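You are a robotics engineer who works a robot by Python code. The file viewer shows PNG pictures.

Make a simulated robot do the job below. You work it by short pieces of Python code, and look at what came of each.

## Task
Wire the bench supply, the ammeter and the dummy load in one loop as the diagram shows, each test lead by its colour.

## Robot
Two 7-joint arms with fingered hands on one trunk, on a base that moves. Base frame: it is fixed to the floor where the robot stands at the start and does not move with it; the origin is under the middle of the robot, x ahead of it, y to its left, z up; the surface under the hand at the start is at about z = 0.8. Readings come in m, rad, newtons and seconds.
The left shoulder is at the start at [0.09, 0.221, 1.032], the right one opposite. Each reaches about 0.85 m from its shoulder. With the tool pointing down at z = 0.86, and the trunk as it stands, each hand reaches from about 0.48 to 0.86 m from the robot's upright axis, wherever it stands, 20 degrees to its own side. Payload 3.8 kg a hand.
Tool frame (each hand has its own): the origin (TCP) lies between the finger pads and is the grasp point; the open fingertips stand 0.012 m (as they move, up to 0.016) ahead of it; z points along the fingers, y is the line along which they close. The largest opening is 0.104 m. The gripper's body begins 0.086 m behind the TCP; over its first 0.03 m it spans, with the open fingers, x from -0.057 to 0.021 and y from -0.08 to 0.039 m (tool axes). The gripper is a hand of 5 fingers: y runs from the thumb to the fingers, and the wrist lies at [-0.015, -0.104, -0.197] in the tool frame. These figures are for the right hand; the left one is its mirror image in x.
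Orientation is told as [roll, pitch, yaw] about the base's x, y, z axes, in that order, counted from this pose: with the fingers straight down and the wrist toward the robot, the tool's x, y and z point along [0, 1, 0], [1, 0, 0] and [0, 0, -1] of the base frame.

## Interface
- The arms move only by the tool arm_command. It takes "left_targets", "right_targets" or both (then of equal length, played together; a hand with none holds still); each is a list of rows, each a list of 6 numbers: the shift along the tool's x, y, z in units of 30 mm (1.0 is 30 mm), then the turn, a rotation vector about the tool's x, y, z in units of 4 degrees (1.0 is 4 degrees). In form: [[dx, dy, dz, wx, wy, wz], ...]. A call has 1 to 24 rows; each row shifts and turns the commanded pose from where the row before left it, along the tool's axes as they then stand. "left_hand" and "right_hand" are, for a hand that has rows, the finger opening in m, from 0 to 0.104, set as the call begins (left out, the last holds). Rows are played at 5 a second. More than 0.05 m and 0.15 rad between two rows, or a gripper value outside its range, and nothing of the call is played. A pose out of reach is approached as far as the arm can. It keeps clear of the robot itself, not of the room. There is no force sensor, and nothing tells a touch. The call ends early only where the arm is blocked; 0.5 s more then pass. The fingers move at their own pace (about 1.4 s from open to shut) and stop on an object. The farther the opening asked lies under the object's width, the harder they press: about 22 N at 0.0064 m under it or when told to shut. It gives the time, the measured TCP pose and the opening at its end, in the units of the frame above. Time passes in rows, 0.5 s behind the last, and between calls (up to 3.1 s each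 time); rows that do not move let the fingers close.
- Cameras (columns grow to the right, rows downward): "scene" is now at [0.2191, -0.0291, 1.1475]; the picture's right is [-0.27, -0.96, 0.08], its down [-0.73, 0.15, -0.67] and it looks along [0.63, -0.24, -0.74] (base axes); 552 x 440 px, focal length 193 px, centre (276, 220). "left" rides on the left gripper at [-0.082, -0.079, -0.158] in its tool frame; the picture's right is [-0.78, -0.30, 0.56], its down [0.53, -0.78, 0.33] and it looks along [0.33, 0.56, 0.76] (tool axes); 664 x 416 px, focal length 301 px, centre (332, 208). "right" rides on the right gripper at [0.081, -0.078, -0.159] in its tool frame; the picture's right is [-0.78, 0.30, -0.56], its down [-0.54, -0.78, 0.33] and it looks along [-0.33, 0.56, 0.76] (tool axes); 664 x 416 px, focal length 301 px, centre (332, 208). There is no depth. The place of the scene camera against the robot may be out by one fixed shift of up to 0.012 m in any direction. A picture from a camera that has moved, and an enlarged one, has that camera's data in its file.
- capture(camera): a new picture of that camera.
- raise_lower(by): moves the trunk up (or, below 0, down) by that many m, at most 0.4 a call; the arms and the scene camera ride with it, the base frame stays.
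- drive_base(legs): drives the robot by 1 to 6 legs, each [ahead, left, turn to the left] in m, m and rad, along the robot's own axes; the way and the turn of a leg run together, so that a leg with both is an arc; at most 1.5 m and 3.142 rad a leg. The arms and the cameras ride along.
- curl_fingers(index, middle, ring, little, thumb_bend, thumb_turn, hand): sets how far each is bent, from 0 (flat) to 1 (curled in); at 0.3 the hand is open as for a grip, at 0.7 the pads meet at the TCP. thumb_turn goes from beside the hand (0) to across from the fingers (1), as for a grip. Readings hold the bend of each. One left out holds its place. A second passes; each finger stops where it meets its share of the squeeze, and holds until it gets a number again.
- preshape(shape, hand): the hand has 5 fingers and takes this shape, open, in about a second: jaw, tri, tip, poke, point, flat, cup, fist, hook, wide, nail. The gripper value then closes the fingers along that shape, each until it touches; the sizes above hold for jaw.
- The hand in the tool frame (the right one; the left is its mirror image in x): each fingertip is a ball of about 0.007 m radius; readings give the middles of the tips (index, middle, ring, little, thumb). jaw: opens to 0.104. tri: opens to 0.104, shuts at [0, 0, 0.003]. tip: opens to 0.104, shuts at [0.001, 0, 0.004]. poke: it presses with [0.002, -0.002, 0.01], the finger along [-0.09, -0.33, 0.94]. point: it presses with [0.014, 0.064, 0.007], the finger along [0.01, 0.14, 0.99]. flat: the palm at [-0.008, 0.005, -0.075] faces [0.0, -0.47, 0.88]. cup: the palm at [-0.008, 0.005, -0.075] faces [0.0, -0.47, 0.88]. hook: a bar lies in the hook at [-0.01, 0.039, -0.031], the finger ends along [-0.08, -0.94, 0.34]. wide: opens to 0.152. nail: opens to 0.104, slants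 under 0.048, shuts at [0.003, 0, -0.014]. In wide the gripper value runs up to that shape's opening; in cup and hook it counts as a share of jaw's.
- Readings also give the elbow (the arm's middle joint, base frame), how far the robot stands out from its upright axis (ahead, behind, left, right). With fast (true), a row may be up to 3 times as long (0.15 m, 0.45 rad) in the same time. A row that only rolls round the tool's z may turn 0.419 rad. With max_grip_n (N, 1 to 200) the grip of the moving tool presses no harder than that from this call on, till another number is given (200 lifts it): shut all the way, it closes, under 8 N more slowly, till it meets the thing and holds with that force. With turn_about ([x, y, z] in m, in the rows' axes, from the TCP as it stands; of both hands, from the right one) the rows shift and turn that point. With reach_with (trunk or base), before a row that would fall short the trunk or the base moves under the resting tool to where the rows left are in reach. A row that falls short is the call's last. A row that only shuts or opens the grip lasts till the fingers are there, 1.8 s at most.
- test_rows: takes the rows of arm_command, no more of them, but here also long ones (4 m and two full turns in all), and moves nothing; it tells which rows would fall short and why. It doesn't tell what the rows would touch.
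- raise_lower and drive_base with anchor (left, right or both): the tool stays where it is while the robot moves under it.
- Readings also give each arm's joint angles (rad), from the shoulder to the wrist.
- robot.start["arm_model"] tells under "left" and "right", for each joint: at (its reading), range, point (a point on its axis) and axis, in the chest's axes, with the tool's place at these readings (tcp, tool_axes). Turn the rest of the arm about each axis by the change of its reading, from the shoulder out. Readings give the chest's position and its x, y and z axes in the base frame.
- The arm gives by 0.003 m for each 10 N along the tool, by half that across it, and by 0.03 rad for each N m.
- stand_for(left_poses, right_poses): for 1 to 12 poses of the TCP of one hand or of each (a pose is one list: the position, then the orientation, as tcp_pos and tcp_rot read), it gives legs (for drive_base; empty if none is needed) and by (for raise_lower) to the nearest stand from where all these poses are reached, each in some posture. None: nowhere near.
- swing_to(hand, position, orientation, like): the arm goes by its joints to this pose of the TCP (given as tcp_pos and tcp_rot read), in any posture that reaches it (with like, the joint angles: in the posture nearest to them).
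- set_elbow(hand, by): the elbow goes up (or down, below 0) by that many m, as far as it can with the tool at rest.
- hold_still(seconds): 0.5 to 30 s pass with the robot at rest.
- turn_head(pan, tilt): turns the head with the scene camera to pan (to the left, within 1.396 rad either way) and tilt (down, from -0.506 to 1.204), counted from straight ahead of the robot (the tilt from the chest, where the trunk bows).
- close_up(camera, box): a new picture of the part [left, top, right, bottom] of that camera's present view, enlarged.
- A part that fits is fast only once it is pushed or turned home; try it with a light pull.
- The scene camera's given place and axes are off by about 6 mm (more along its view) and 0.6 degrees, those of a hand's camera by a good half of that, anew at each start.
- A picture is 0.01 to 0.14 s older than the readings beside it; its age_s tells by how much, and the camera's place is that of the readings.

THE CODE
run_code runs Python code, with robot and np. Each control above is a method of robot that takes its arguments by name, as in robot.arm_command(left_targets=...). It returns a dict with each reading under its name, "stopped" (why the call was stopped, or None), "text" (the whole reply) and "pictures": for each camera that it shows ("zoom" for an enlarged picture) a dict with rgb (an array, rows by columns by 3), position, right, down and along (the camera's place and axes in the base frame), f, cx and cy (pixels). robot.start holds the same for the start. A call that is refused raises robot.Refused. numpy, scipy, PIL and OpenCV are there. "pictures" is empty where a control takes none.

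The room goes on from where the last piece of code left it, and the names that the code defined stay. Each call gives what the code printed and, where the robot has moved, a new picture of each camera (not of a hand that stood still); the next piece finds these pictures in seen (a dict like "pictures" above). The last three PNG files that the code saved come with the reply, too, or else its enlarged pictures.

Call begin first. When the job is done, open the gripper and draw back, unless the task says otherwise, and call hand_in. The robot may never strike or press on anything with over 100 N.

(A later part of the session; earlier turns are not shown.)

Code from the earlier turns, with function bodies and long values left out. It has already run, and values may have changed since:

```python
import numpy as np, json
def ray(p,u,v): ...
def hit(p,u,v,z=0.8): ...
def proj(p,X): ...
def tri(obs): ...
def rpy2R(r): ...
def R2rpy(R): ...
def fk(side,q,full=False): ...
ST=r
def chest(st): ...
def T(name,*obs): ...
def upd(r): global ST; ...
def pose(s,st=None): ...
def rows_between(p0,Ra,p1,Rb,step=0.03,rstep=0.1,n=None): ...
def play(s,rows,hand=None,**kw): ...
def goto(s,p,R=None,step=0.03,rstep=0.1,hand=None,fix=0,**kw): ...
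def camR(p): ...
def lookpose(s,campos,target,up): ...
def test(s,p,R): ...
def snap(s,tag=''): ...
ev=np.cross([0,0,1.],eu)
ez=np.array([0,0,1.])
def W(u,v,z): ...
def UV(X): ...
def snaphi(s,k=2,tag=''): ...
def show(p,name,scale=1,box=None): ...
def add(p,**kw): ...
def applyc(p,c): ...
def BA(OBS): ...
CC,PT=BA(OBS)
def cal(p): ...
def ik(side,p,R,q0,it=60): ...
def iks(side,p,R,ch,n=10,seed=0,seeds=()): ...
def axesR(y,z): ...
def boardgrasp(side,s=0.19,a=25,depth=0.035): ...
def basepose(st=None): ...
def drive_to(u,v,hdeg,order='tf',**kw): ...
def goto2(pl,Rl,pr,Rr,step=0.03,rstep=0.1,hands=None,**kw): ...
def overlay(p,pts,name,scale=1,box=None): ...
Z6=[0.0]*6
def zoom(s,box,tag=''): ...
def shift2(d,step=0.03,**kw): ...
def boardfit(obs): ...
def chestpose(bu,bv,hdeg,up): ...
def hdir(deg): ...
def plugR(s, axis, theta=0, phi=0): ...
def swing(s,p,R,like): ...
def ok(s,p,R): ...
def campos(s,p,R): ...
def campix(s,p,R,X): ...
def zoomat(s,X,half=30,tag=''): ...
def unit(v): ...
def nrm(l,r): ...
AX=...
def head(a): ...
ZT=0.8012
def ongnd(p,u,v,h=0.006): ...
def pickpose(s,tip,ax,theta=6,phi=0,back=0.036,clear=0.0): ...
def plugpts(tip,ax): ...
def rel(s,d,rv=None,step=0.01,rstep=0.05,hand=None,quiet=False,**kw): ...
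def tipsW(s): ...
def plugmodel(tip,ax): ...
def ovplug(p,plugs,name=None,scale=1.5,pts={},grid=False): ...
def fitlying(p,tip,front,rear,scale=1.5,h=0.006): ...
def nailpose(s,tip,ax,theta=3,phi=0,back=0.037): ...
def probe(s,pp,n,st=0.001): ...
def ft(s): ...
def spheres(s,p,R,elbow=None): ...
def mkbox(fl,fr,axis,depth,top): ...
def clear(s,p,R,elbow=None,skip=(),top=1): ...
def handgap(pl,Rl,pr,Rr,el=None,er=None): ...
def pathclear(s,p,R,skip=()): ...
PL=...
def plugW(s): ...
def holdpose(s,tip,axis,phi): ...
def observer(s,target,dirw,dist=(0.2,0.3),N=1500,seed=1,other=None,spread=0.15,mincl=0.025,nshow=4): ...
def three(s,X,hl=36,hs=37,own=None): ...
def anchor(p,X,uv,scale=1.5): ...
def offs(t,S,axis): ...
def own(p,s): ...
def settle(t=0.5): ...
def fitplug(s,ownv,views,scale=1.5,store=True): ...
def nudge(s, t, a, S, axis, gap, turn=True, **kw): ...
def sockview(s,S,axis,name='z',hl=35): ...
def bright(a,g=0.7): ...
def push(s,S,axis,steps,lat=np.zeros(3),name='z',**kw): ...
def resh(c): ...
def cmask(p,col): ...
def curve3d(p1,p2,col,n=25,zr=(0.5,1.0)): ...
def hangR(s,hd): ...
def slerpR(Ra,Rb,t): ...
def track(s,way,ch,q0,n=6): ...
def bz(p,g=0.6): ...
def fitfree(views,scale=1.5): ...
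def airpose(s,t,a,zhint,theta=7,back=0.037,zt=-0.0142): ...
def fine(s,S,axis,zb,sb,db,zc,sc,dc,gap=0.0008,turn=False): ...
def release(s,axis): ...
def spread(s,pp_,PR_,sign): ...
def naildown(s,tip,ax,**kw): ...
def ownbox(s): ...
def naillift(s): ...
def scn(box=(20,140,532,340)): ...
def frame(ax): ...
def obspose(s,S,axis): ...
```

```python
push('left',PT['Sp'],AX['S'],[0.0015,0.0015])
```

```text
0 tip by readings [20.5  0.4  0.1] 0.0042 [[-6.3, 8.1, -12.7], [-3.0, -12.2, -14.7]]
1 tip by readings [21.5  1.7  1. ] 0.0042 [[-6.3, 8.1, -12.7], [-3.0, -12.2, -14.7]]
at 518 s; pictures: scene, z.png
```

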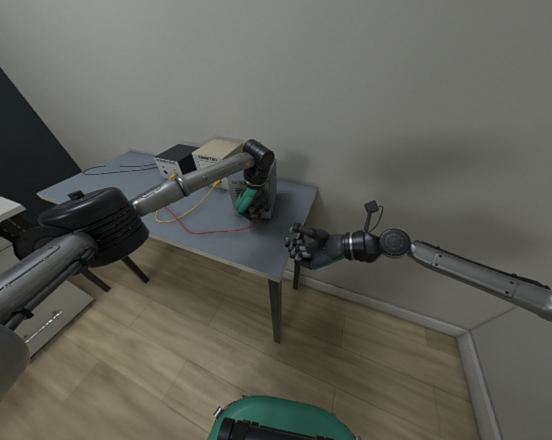

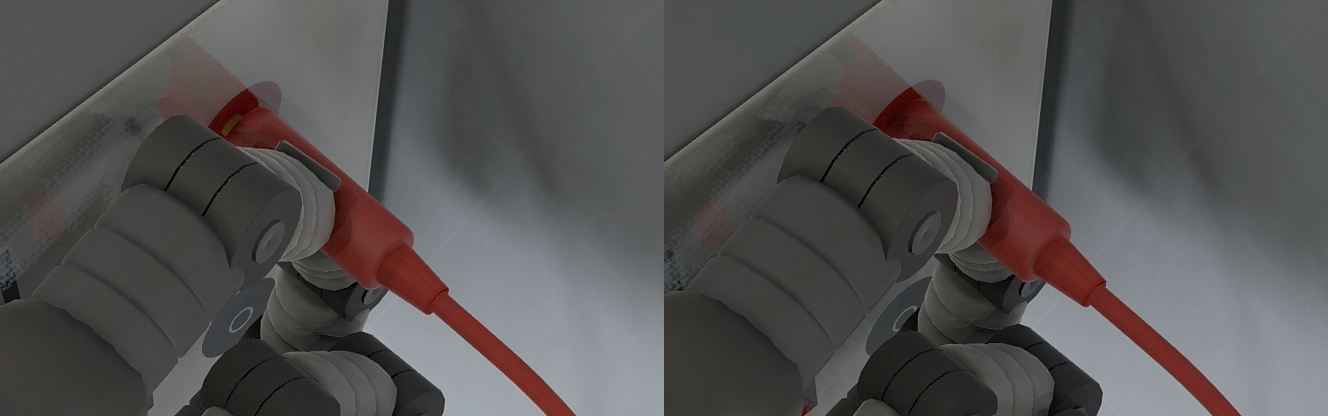

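```python
push('left',PT['Sp'],AX['S'],[0.001,-0.008,0.007,-0.003])
release('left',AX['S'])
zb=zoomat('right',PT['Sp']-AX['S']*0.02,35);ovplug(bz(zb),[],'zb')
```

```text
0 tip by readings [21.8  1.5  1.1] 0.0042 [[-6.3, 8.1, -12.7], [-3.0, -12.2, -14.7]]
1 tip by readings [18.3  2.7  0.1] 0.0042 [[-6.3, 8.1, -12.7], [-4.6, -12.1, -15.3]]
2 tip by readings [20.2  0.7 -0.2] 0.0042 [[-6.3, 8.1, -12.7], [-4.0, -12.2, -14.9]]
3 tip by readings [20.1  0.9 -0.1] 0.0042 [[-6.3, 8.1, -12.7], [-4.0, -12.2, -14.9]]
left moved mm (uvz) [-47.4 -11.8  39.7] now [ 0.4425 -0.401   0.9015] w 0.0287
at 528 s; pictures: scene, left, z.png, zb.png
```

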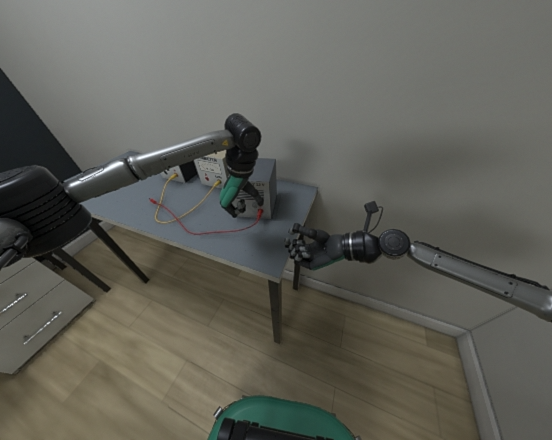

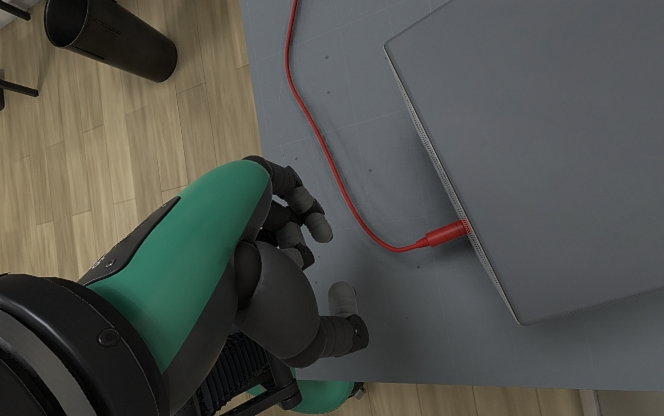

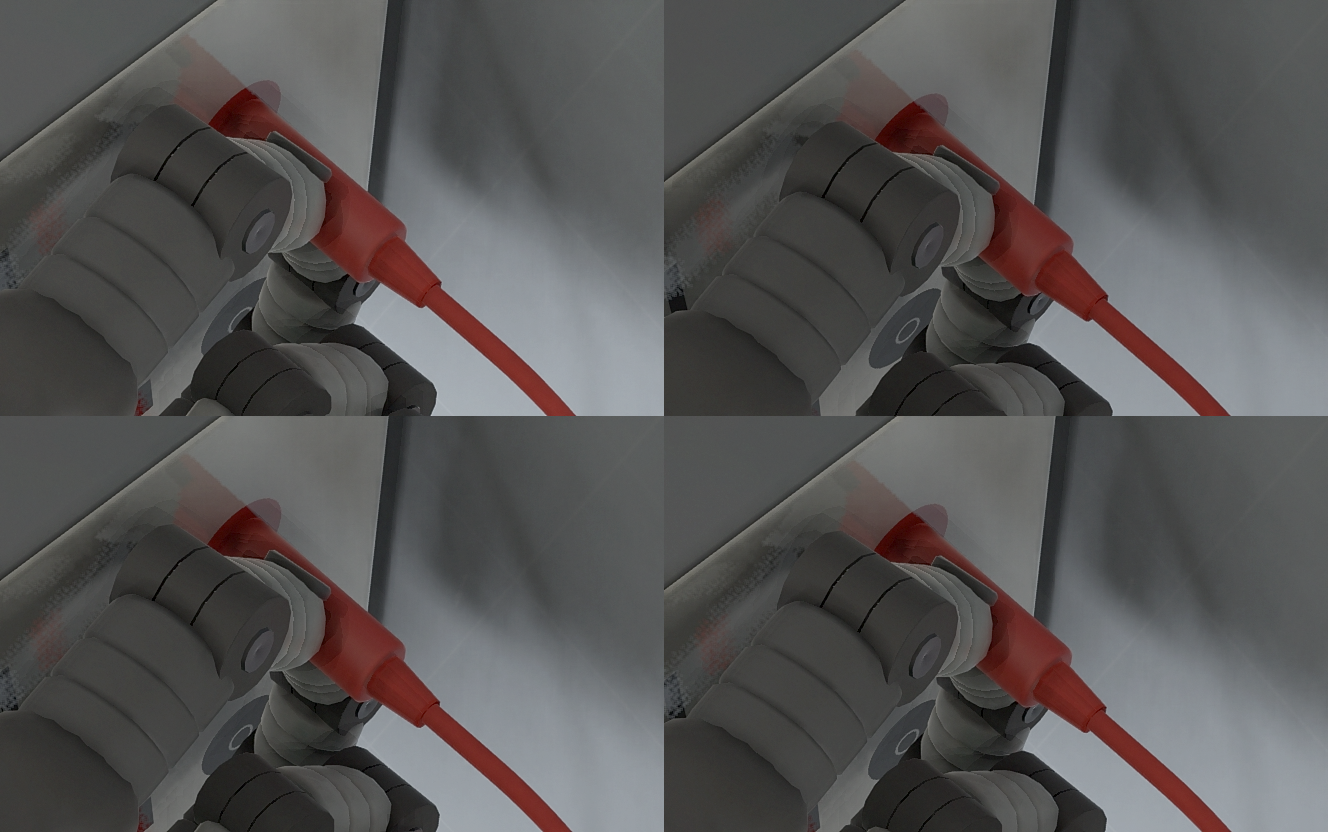

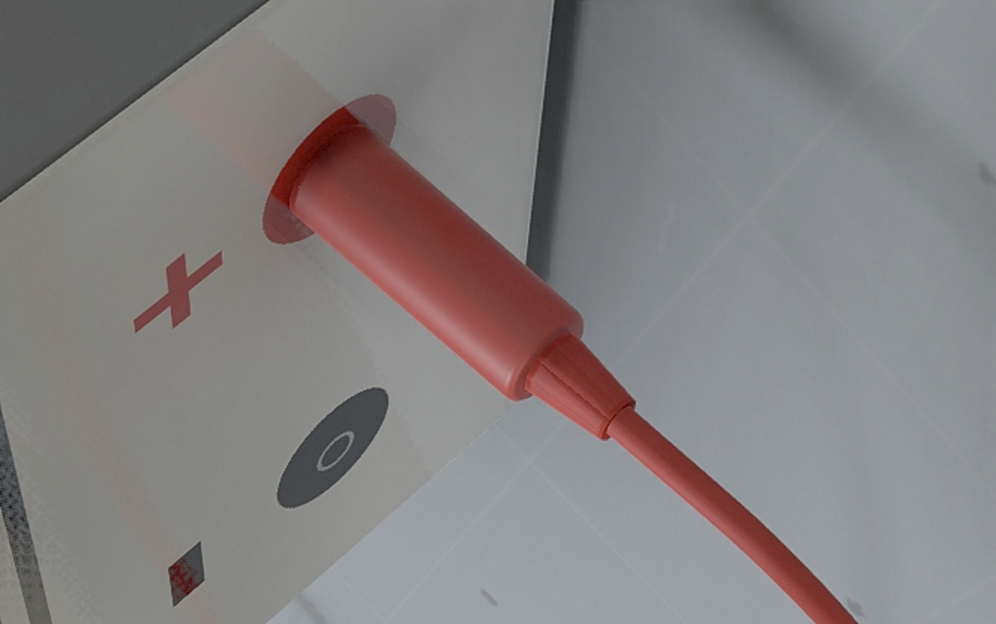

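```python
def inrobot(a,l,z):
    b=basepose(); return W(b[0],b[1],z)+hdir(b[2])*a+hdir(b[2]+90)*l
def ready(s,z=1.08):
    sg=1 if s=='left' else -1; b=basepose()
    p,R=inrobot(0.45,sg*0.27,z),plugR(s,hdir(b[2]-sg*55),10,15)
    pc=pathclear(s,p,R);t=test(s,p,R);print(pc,t[:60])
    if pc[0][0]>0.01 and t.startswith('every'): goto(s,p,R,step=0.025,rstep=0.09)
    else: print('NOT MOVED',t)
rel('left',ez*0.08-AX['S']*0.04,step=0.02)
ready('right');ready('left')
drive_to(-0.09,-0.3,-1.7)
drive_to(-0.03,0.17,-1.7)
upd(robot.turn_head(pan=-0.15,tilt=0.6))
sc=snaphi('scene',2);show(sc,'s',1.4,(80,280,1040,700))
```

```text
left moved mm (uvz) [-39.7  -7.9  82.8] now [ 0.4028 -0.4089  0.9843] w 0.0287
((0.0925, 'table', 'idxPIP'), (0.138, 'thbIP', 'thb')) every row is in reach
right fingertips at the last pose, as 
right at [ 0.1687 -0.921   1.0803] rpy [  9.7  15.4 -39.7] err mm [3.8 0.6 0.3] deg 0.51 w 0.0279
((0.1197, 'sup', 'idxDIP'), (0.281, 'w3', 'cam')) every row is in reach
left fingertips at the last pose, as n
left at [ 0.2092 -0.3863  1.08  ] rpy [-9.9 15.  30.4] err mm [-0.9 -2.8  0. ] deg 0.2 w 0.0287
base [-0.0894 -0.3053 -1.3471]
base [-0.0305  0.1644 -1.2325]
at 545 s; pictures: scene, right, left, s.png
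```

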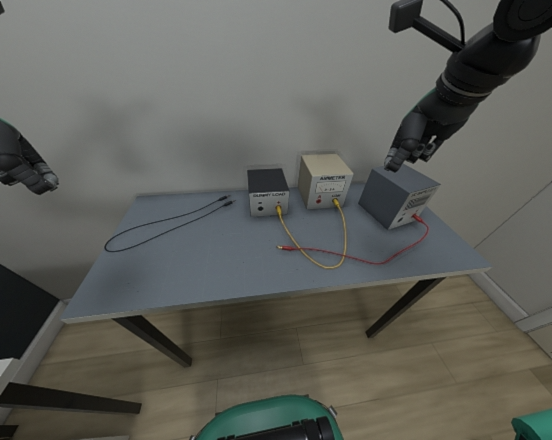

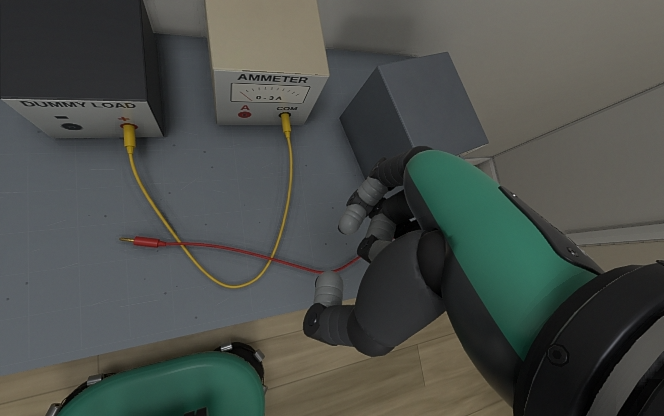

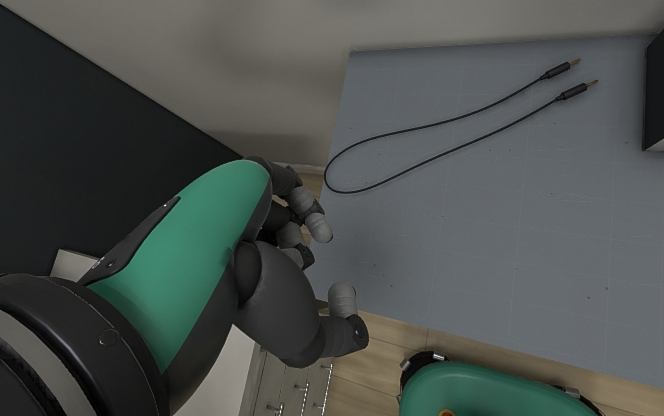

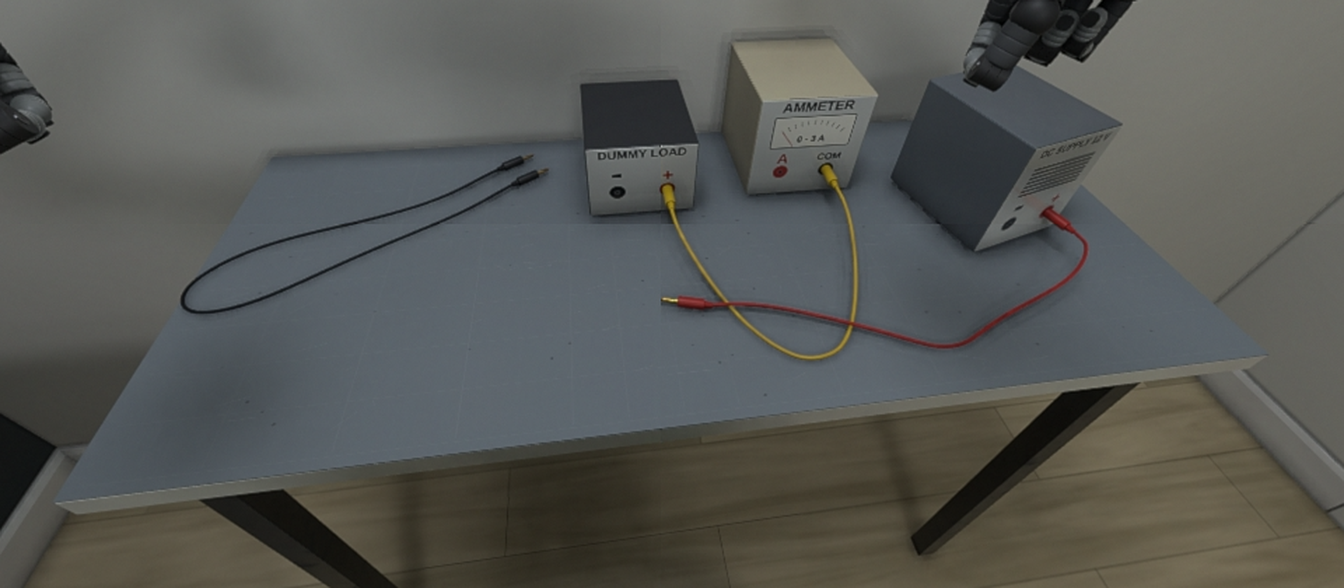

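```python
def s2(u,v): return (80+u/1.4,280+v/1.4)
tr=ongnd(sc,*s2(662,299));ar=unit(tr-ongnd(sc,*s2(704,304)));print(UV(tr),head(ar))
play('right',[Z6],hand=0.022)
pp,PR=nailpose('right',tr,ar)
print(pathclear('right',pp+ez*0.06,PR),test('right',pp,PR)[:80])
goto('right',pp+ez*0.06,PR,step=0.02);settle();print(ST['right_joint angles'])
z=zoomat('right',tr-ar*0.04,55);ovplug(bz(z,0.8),[(tr,ar)],'z')
zc=zoomat('scene',tr,37);ovplug(bz(zc,0.8),[],'zc')
```

```text
[0.486  0.0733 0.8072] 72.83689119388009
((0.056, 'table', 'idx'), (0.241, 'thbIP', 'cam')) every row is in reach
right fingertips at the last pose, as now bent (base frame
right at [ 0.4667 -0.0986  0.8541] rpy [  3.    0.1 -33.4] err mm [ 1.2 -0.   0. ] deg 0.13 w 0.0216
[1.552, 0.822, -1.609, 2.068, 0.73, -1.435, 1.628]
at 550 s; pictures: scene, right, z.png, zc.png
```

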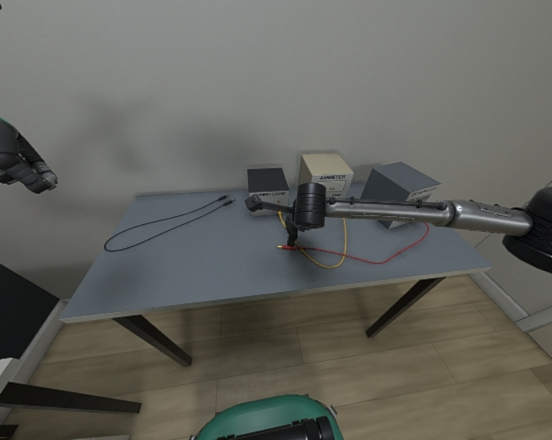

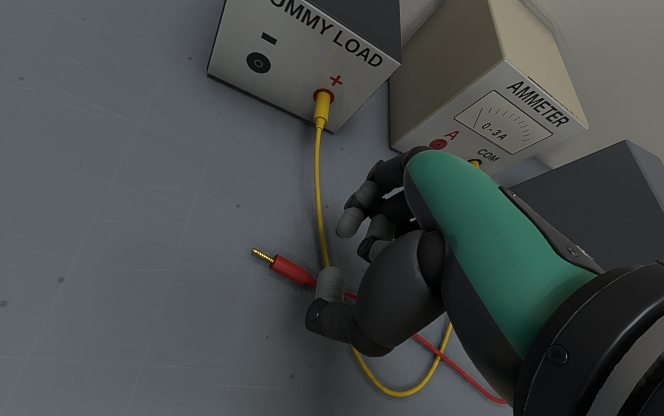

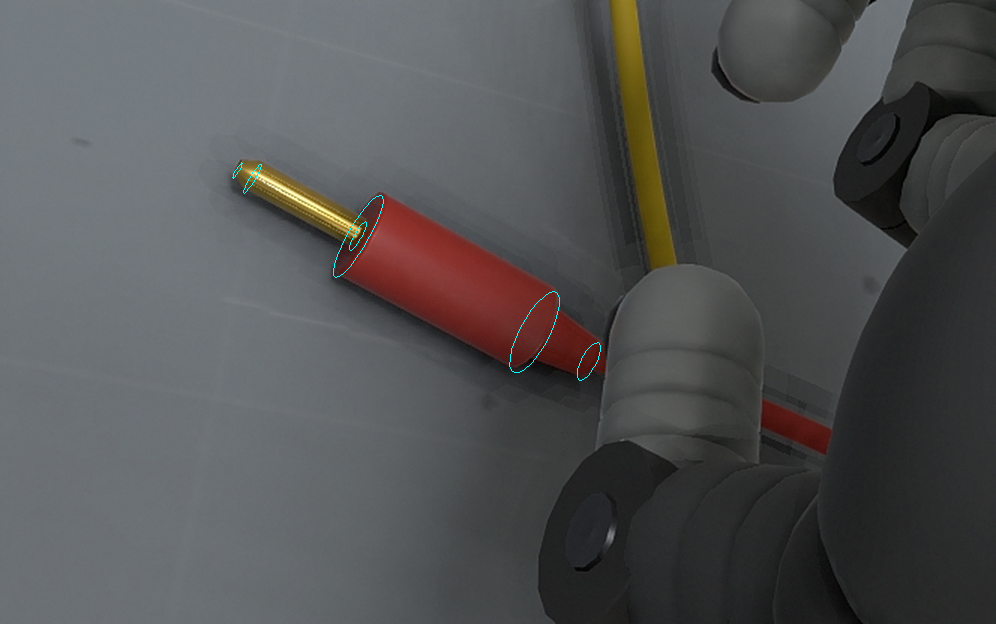

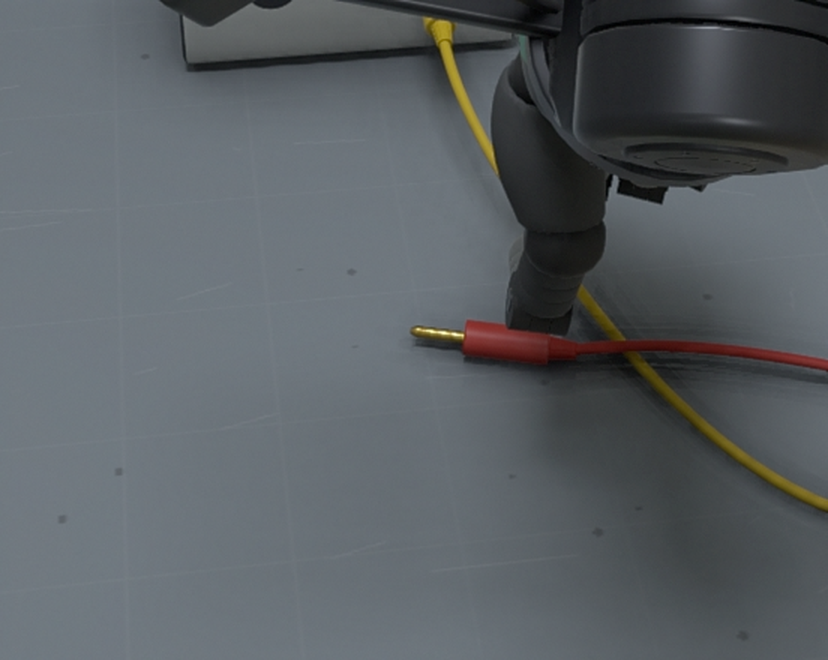

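```python
t_,a_=fitlying(z,(237,171),(359,237),(535,332)); tr=(tr+t_)/2; ar=unit(ar+a_)
for uv in ((625,20),(645,150),(662,260)):
    Y=hit(cal(z),uv[0]/1.5,uv[1]/1.5,ZT+0.01)-(tr-ar*0.037); print(round(Y@ar,4),round(Y@np.cross(ar,ez),4))
pp,PR=nailpose('right',tr,ar)
goto('right',pp+ez*0.025+ar*0.016,PR,step=0.01);settle()
e1=pose('right')[0]-(pp+ez*0.025+ar*0.016); rel('right',-e1-ez*0.0215,step=0.005);
rel('right',-ar*0.016,step=0.003);settle()
e2=pose('right')[0]-(pp+ez*0.0035);print(UV(e2));rel('right',-e2*0.6-ez*0.0015,quiet=True)
probe('right',pp,5)
z=zoom('right',ownbox('right'));show(bz(z,0.8),'z',1.5)
```

```text
lens 0.018201182119864587 0.027878745027638534 tip [0.4859 0.0733 0.8072] head 72.99726462644512
-0.003 0.0474
-0.0132 0.0305
-0.0216 0.0168
right at [ 0.4718 -0.0873  0.82  ] rpy [  2.9   0.1 -33.4] err mm [-2.5 -2.1  0.9] deg 0.1 w 0.0216
right moved mm (uvz) [  2.8   6.1 -23.2] now [0.4798 0.0545 0.7969] w 0.0216
right moved mm (uvz) [ -4.5 -15.7   0.1] now [0.4753 0.0389 0.797 ] w 0.0216
[ 0.0007  0.0029 -0.0008]
0 [1.6 2.  0.7] [ 7.  41.   8.6] [[3.2, 19.0, -13.3], [-8.4, -3.7, -47.9], [2.4, -19.1, -14.9]]
1 [1.  2.6 0.1] [ 6.4 40.4  8. ] [[3.2, 19.0, -13.3], [-8.4, -3.7, -47.9], [2.4, -19.1, -14.9]]
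2 [1.2 2.6 0. ] [ 6.3 40.3  7.9] [[3.2, 19.0, -13.3], [-8.4, -3.7, -47.9], [2.4, -19.1, -14.9]]
3 [ 1.4  2.4 -0.4] [ 7.1 39.9  7.5] [[2.2, 17.8, -14.5], [-8.4, -3.7, -47.9], [2.2, -19.3, -14.9]]
4 [ 0.3  1.9 -1.9] [ 5.5 38.4  6. ] [[3.8, 17.9, -14.3], [-8.4, -3.7, -47.9], [2.2, -19.3, -14.9]]
at 558 s; pictures: scene, right, z.png
```

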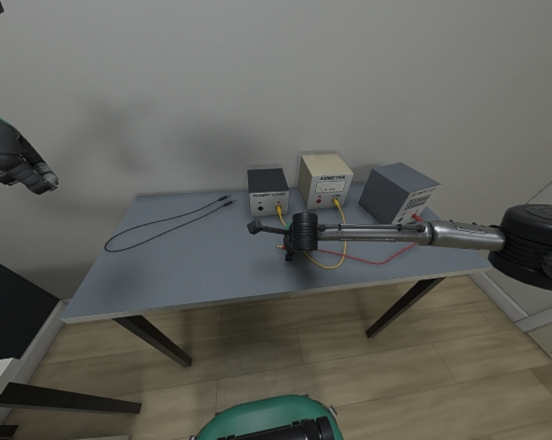

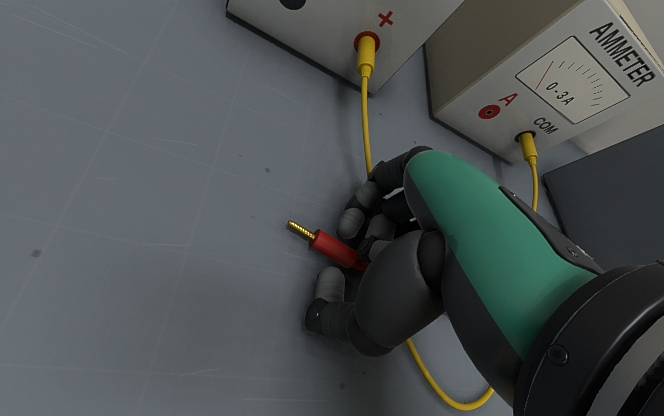

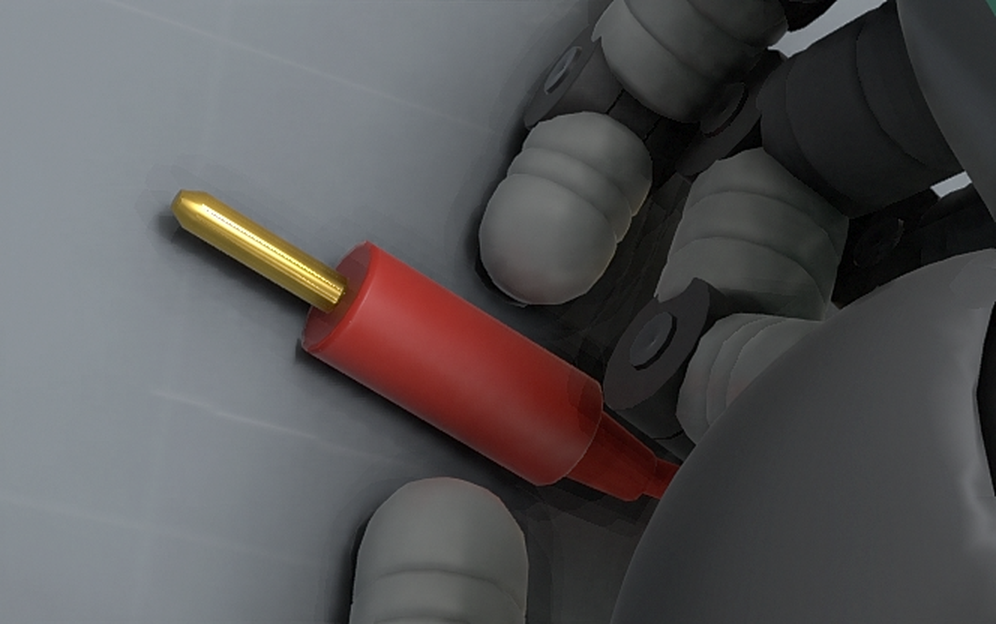

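```python
print(basepose(), UV(pose('right')[0]), UV(pose('left')[0]))
```

```text
[-0.0305  0.1641 -1.2325] [0.4748 0.0379 0.7922] [0.4228 0.4235 1.0793]
at 558 s; pictures: none, as the robot has not moved
```

```python
rel('right',-0.002*ar+ez*0.0,step=0.001)
naillift('right')
print(UV(pose('right')[0]))
```

```text
right moved mm (uvz) [-0.7 -1.9  1.3] now [0.4741 0.036  0.7935] w 0.0224
0.0087 [[3.9, 11.2, -14.1], [-8.6, -3.8, -54.3], [3.4, -13.4, -16.0]]
right moved mm (uvz) [ 1.5 -0.5 39.7] now [0.4755 0.0343 0.8309] w 0.0082
[[3.3, 10.0, -14.0], [-8.6, -3.7, -56.7], [2.0, -13.1, -16.0]]
[0.4755 0.0343 0.8309]
at 562 s; pictures: scene, right, z.png
```

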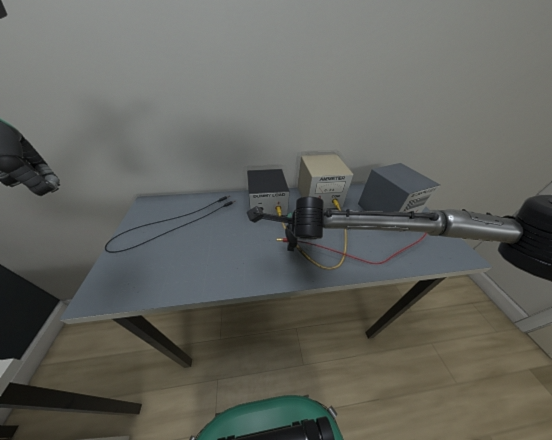

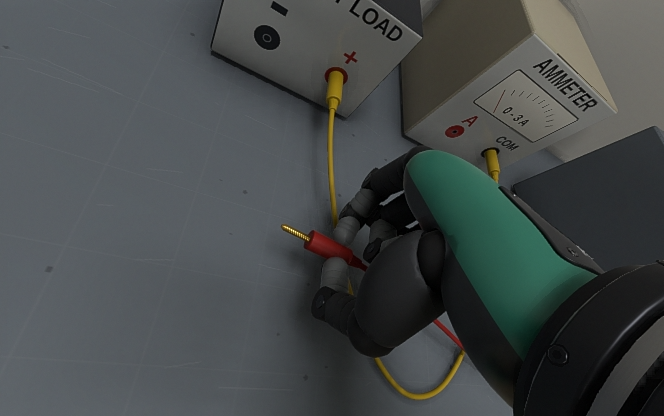

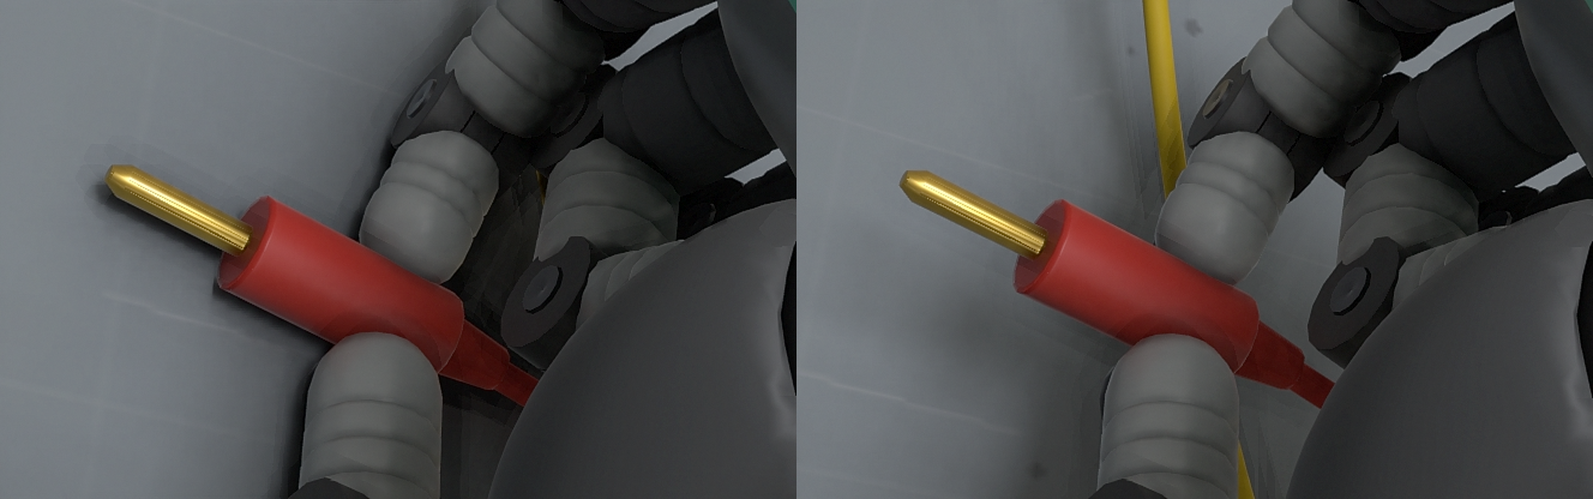

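```python
PL['right']=(np.array([0.0405,-0.004,-0.011]),unit([0.995,-0.07,0.07]))
t,a=plugW('right'); print(UV(t),head(a),a)
S=PT['A'];axis=AX['A']
for g in (0.09,0.05,0.0,-0.018):
    hp,HR=holdpose('right',S-axis*g+ez*(0.02 if g>0.06 else 0),axis,8); print(g,UV(hp),test('right',hp,HR)[:300])
op,OR=obspose('left',S,axis); print(UV(op),test('left',op,OR)[:300])
print(ST['right_joints'] if 'right_joints' in ST else ST.keys())
```

```text
[0.4834 0.0736 0.844 ] 76.85419824378025 [ 0.4915  0.8707 -0.0172]
0.09 [ 0.5081 -0.0993  0.8478] every row is in reach
right fingertips at the last pose, as now bent (base frame): [[0.458, -0.248, 0.861], [0.447, -0.236, 0.904], [0.432, -0.228, 0.911], [0.422, -0.223, 0.915], [0.465, -0.226, 0.866]]
0.05 [ 0.5481 -0.1004  0.8278] every row is in reach
right fingertips at the last pose, as now bent (base frame): [[0.496, -0.26, 0.841], [0.485, -0.248, 0.884], [0.47, -0.24, 0.891], [0.46, -0.236, 0.895], [0.503, -0.239, 0.846]]
0.0 [ 0.598  -0.1018  0.8278] every row is in reach
right fingertips at the last pose, as now bent (base frame): [[0.544, -0.276, 0.841], [0.533, -0.264, 0.884], [0.518, -0.255, 0.891], [0.507, -0.251, 0.895], [0.55, -0.254, 0.846]]
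-0.018 [ 0.616  -0.1023  0.8278] every row is in reach
right fingertips at the last pose, as now bent (base frame): [[0.561, -0.281, 0.841], [0.55, -0.269, 0.884], [0.535, -0.261, 0.891], [0.524, -0.256, 0.895], [0.568, -0.259, 0.846]]
[ 0.4724 -0.0041  0.9202] every row is in reach
left fingertips at the last pose, as now bent (base frame): [[0.46, -0.129, 0.898], [0.456, -0.088, 0.911], [0.442, -0.076, 0.91], [0.431, -0.068, 0.907], [0.456, -0.116, 0.938]]
dict_keys(['stopped', 'text', 'time', 'left_tcp_pos', 'left_tcp_rot', 'left_width', 'left_shape', 'left_bend', 'left_fingertips', 'left_joint angles', 'left_elbow', 'right_tcp_pos', 'right_tcp_rot', 'right_width', 'right_shape', 'right_bend', 'right_fingertips', 'right_joint angles', 'right_elbow', "right joints allow a turn about the tool's z of", 'trunk travel left (down, up)', 'robot x, y, heading', 'stands out', 'chest position', 'chest axes', 'head pan, tilt', 'pictures'])
at 562 s; pictures: scene
```

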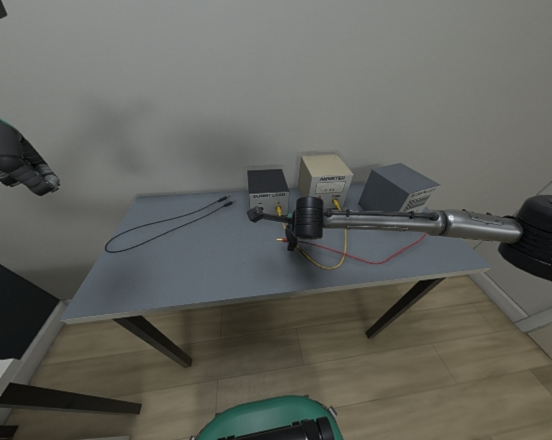

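```python
hp,HR=holdpose('right',S-axis*0.09+ez*0.025,axis,8)
print(pathclear('right',hp,HR))
rel('right',ez*0.02,step=0.008)
goto('right',hp,HR,step=0.012,rstep=0.07)
print(ST['right_joint angles'],UV(np.array(ST['right_elbow'])),ft('right'))
print(pathclear('left',op,OR))
i2=zoom('right',ownbox('right'))['rgb']; show(bright(i2,0.8),'z',1.0)
```

```text
((0.0349, 'table', 'idx'), (0.258, 'thbIP', 'cam'))
right moved mm (uvz) [-3.   1.7 20.5] now [0.4725 0.0361 0.8514] w 0.0082
right at [ 0.4627 -0.2381  0.8523] rpy [   3.5    8.1 -111.7] err mm [ 2.9 -0.2 -0.5] deg 0.25 w 0.0082
[1.466, 0.745, -1.414, 1.593, 1.011, -1.909, 2.442] [ 0.2447 -0.2367  1.0736] [[3.3, 10.0, -14.0], [-8.6, -3.7, -56.7], [2.0, -13.1, -16.0]]
((0.0536, 'table', 'litMCP'), (0.049, 'thb', 'w1'))
at 568 s; pictures: scene, right, z.png
```

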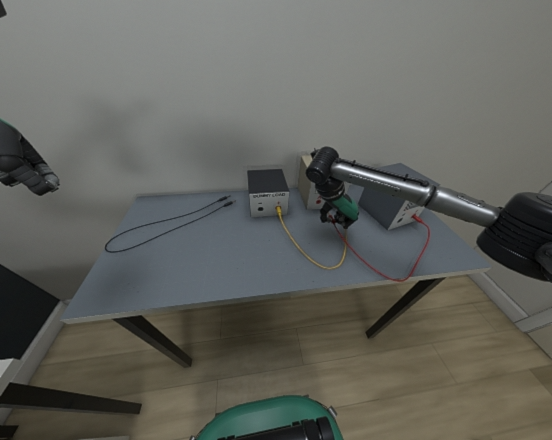

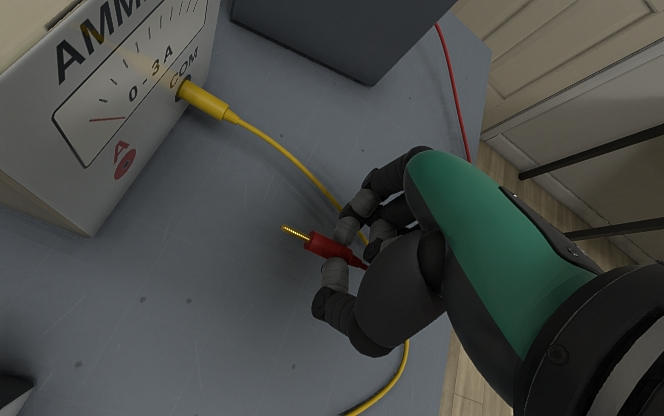

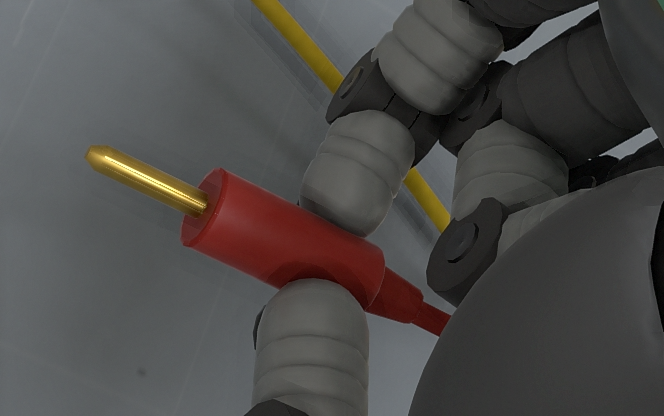

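```python
print([ (j['range']) for j in robot.start['arm_model']['right']['joints']] if 'joints' in robot.start['arm_model']['right'] else robot.start['arm_model']['right'])
for g in (0.05,0,-0.018):
    hp,HR=holdpose('right',S-axis*g,axis,8); print(g,clear('right',hp,HR)[:3])
hp,HR=holdpose('right',S-axis*0.05,axis,8)
goto('right',hp,HR,step=0.01)
print(pathclear('left',op,OR))
goto('left',op+ez*0.04+ev*0.05,OR,step=0.035,rstep=0.12)
goto('left',op,OR,step=0.02); settle()
a_,b_,c_=three('right',plugW('right')[0]-axis*0.015)
tp=plugW('right')
ovplug(own(a_,'right'),[tp],'za');ovplug(b_,[tp],'zb');ovplug(c_,[tp],'zc')
```

```text
{'at': [2.31239, 0.81559, -1.00723, 1.78757, -1.61321, 2.00992, -2.21604], 'range': [[-1.15192, 2.96706], [-0.40143, 2.56563], [-2.56563, 2.56563], [0.03491, 2.51327], [-2.86234, 2.86234], [-2.00713, 2.00713], [-3.00197, 3.00197]], 'point': [[0.0396, -0.1521, 0.0002], [0.0396, -0.2211, 0.0002], [0.0838, -0.2849, 0.0407], [0.1899, -0.4166, 0.1594], [0.2032, -0.3581, 0.2504], [0.1991, -0.197, 0.4046], [0.2433, -0.1969, 0.3718]], 'axis': [[0.0, -1.0, 0.0], [0.6757, 0.0, -0.7372], [0.5053, -0.7282, 0.4631], [-0.858, -0.3662, 0.3603], [-0.0181, 0.7225, 0.6911], [-0.4765, 0.6015, -0.6412], [0.8032, 0.0014, -0.5957]], 'slides': [False, False, False, False, False, False, False], 'tcp': [0.3551, -0.1817, 0.245], 'tool_axes': [[-0.0011, 1.0, 0.0008], [0.9591, 0.0008, 0.283], [0.283, 0.0011, -0.9591]]}
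0.05 [(0.0279, 'table', 'idx'), (0.04, 'amm', 'cam'), (0.0883, 'load', 'thbMP')]
0 [(0.0222, 'amm', 'thenar'), (0.0279, 'table', 'idx'), (0.0616, 'load', 'thbMP')]
-0.018 [(0.0042, 'amm', 'thenar'), (0.0279, 'table', 'idx'), (0.0581, 'load', 'thbMP')]
right at [ 0.4979 -0.2491  0.8274] rpy [   3.4    8.1 -111.7] err mm [ 0.   1.1 -0.4] deg 0.33 w 0.0082
((0.0536, 'table', 'litMCP'), (0.052, 'thb', 'w2'))
left at [ 0.4689 -0.0885  0.9612] rpy [-146.6   73.1  -69.6] err mm [2.7 0.  1. ] deg 0.29 w 0.0287
left at [ 0.4489 -0.1364  0.9194] rpy [-146.5   72.9  -69.8] err mm [-3.3  0.1 -0.8] deg 0.15 w 0.0287
at 575 s; pictures: scene, right, left, za.png, zb.png, zc.png
```

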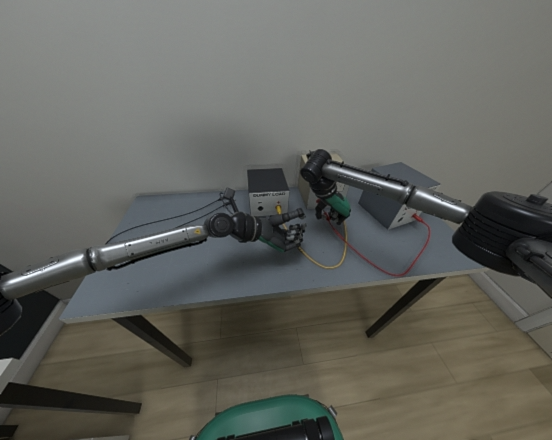

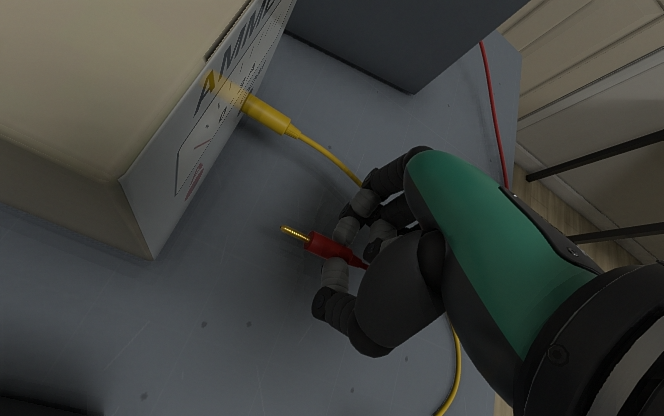

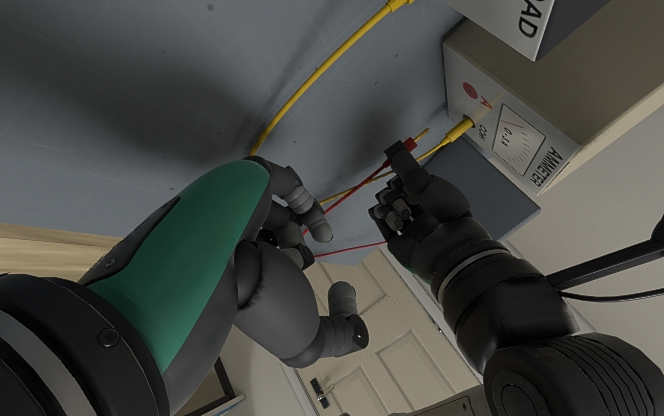

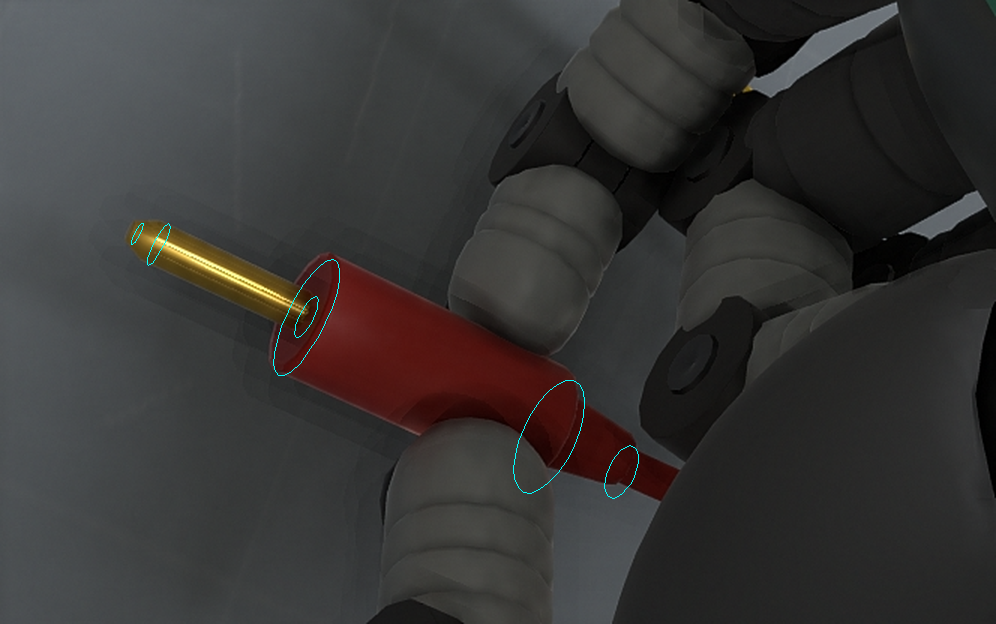

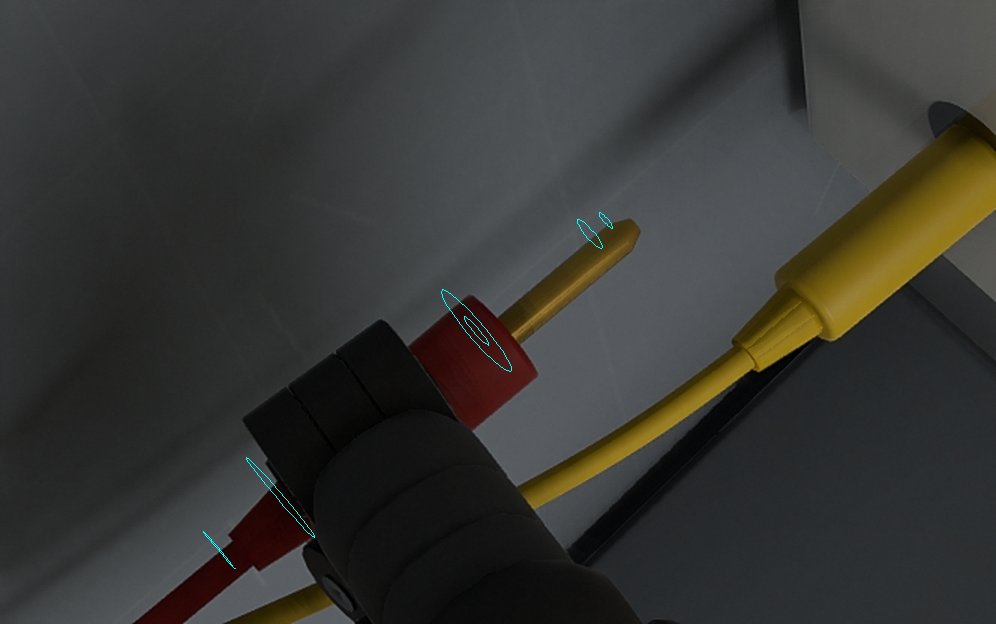

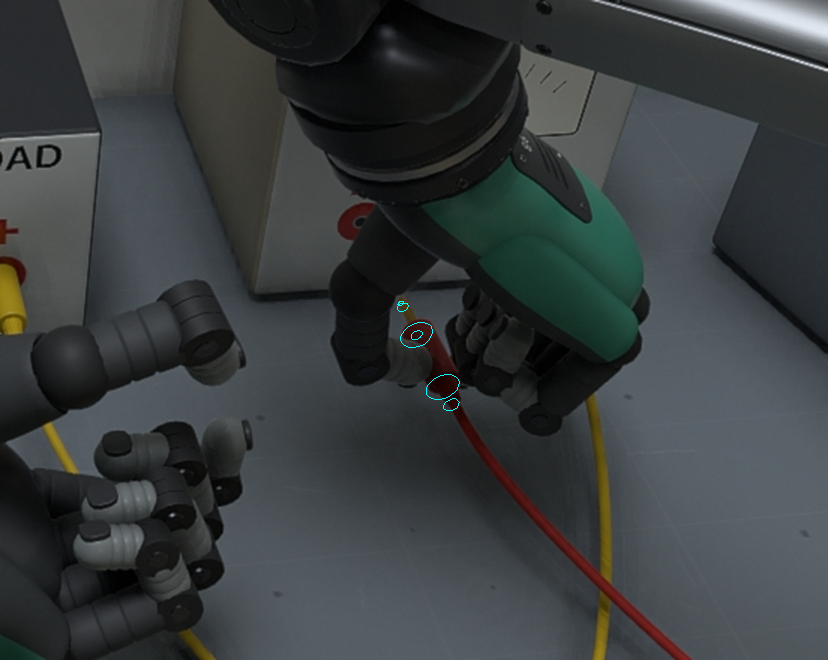

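```python
t,a=fitplug('right',(a_,{'t':(131,233),'f':(302,313),'e':(620,465)}),[(b_,{'t':(636,226),'f':(503,335),'e':(243,553)}),(c_,{'t':(402,299)})])
print(offs(t,S,axis))
nudge('right',t,a,S,axis,0.012); settle()
print(clear('right',*pose('right'))[:3])
zb,zc=sockview('right',S,axis)
```

```text
res mm [-0.  -0.2  0.   0.   0.   0.  -0.6 -0.3 -0.3 -0.1 -0.1  0.1  0.1 -1. ] tool shift [ 0.7 -1.3  0.4]
tool tip [ 0.0416 -0.0048 -0.0124] axis [ 0.9943 -0.0841  0.066 ] world [ 0.5891 -0.102   0.8433] head -0.5 pitch 0.4
[-48.7   0.4   1.7]
right moved mm (uvz) [38.  -1.  -1.1] now [ 0.5857 -0.1006  0.8264] w 0.0082
[(0.0276, 'table', 'idx'), (0.0345, 'amm', 'thenar'), (0.0661, 'load', 'thbMP')]
at 578 s; pictures: scene, right, zb.png, zc.png
```

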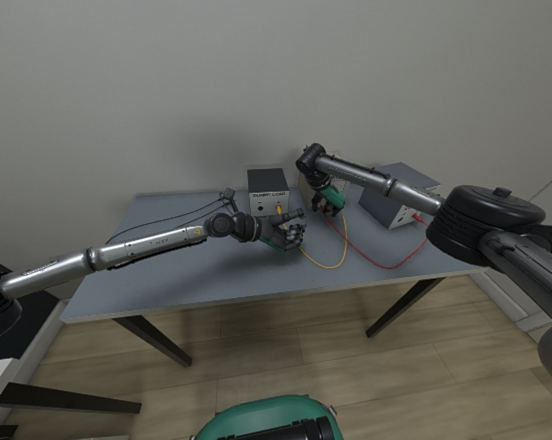

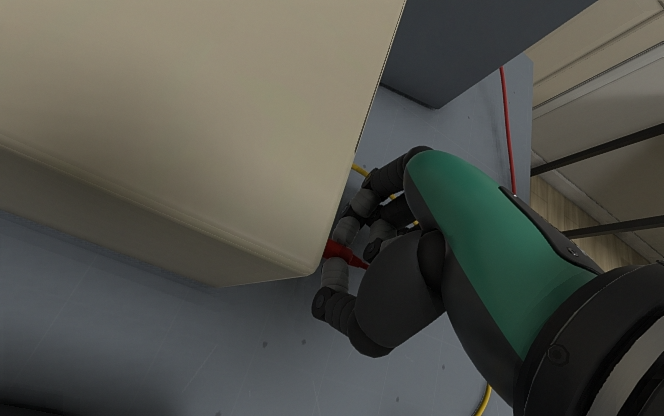

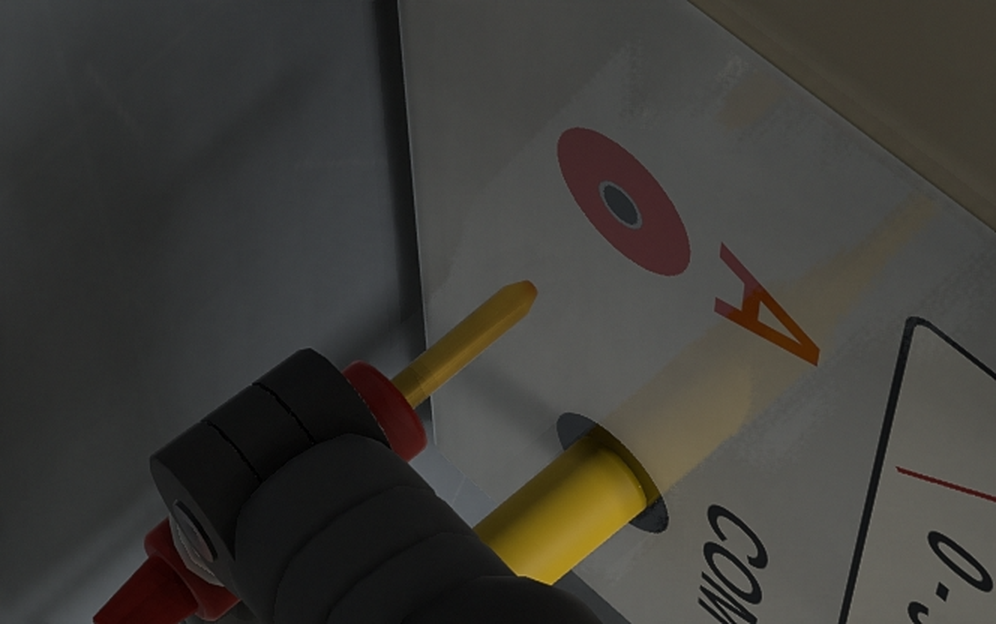

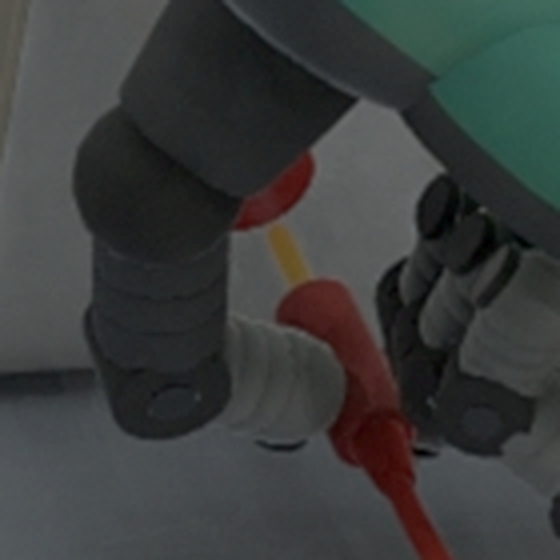

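```python
rel('right',axis*0.007,step=0.003); settle()
zb,zc=sockview('right',S,axis)
print(proj(zc,S)*1.5, proj(cal(zb),S)*1.5)
```

```text
right moved mm (uvz) [ 6.1  1.6 -0.3] now [ 0.5909 -0.0998  0.8272] w 0.0082
[281.2293 180.6971] [616.071  211.6246]
at 579 s; pictures: scene, right, zb.png, zc.png
```

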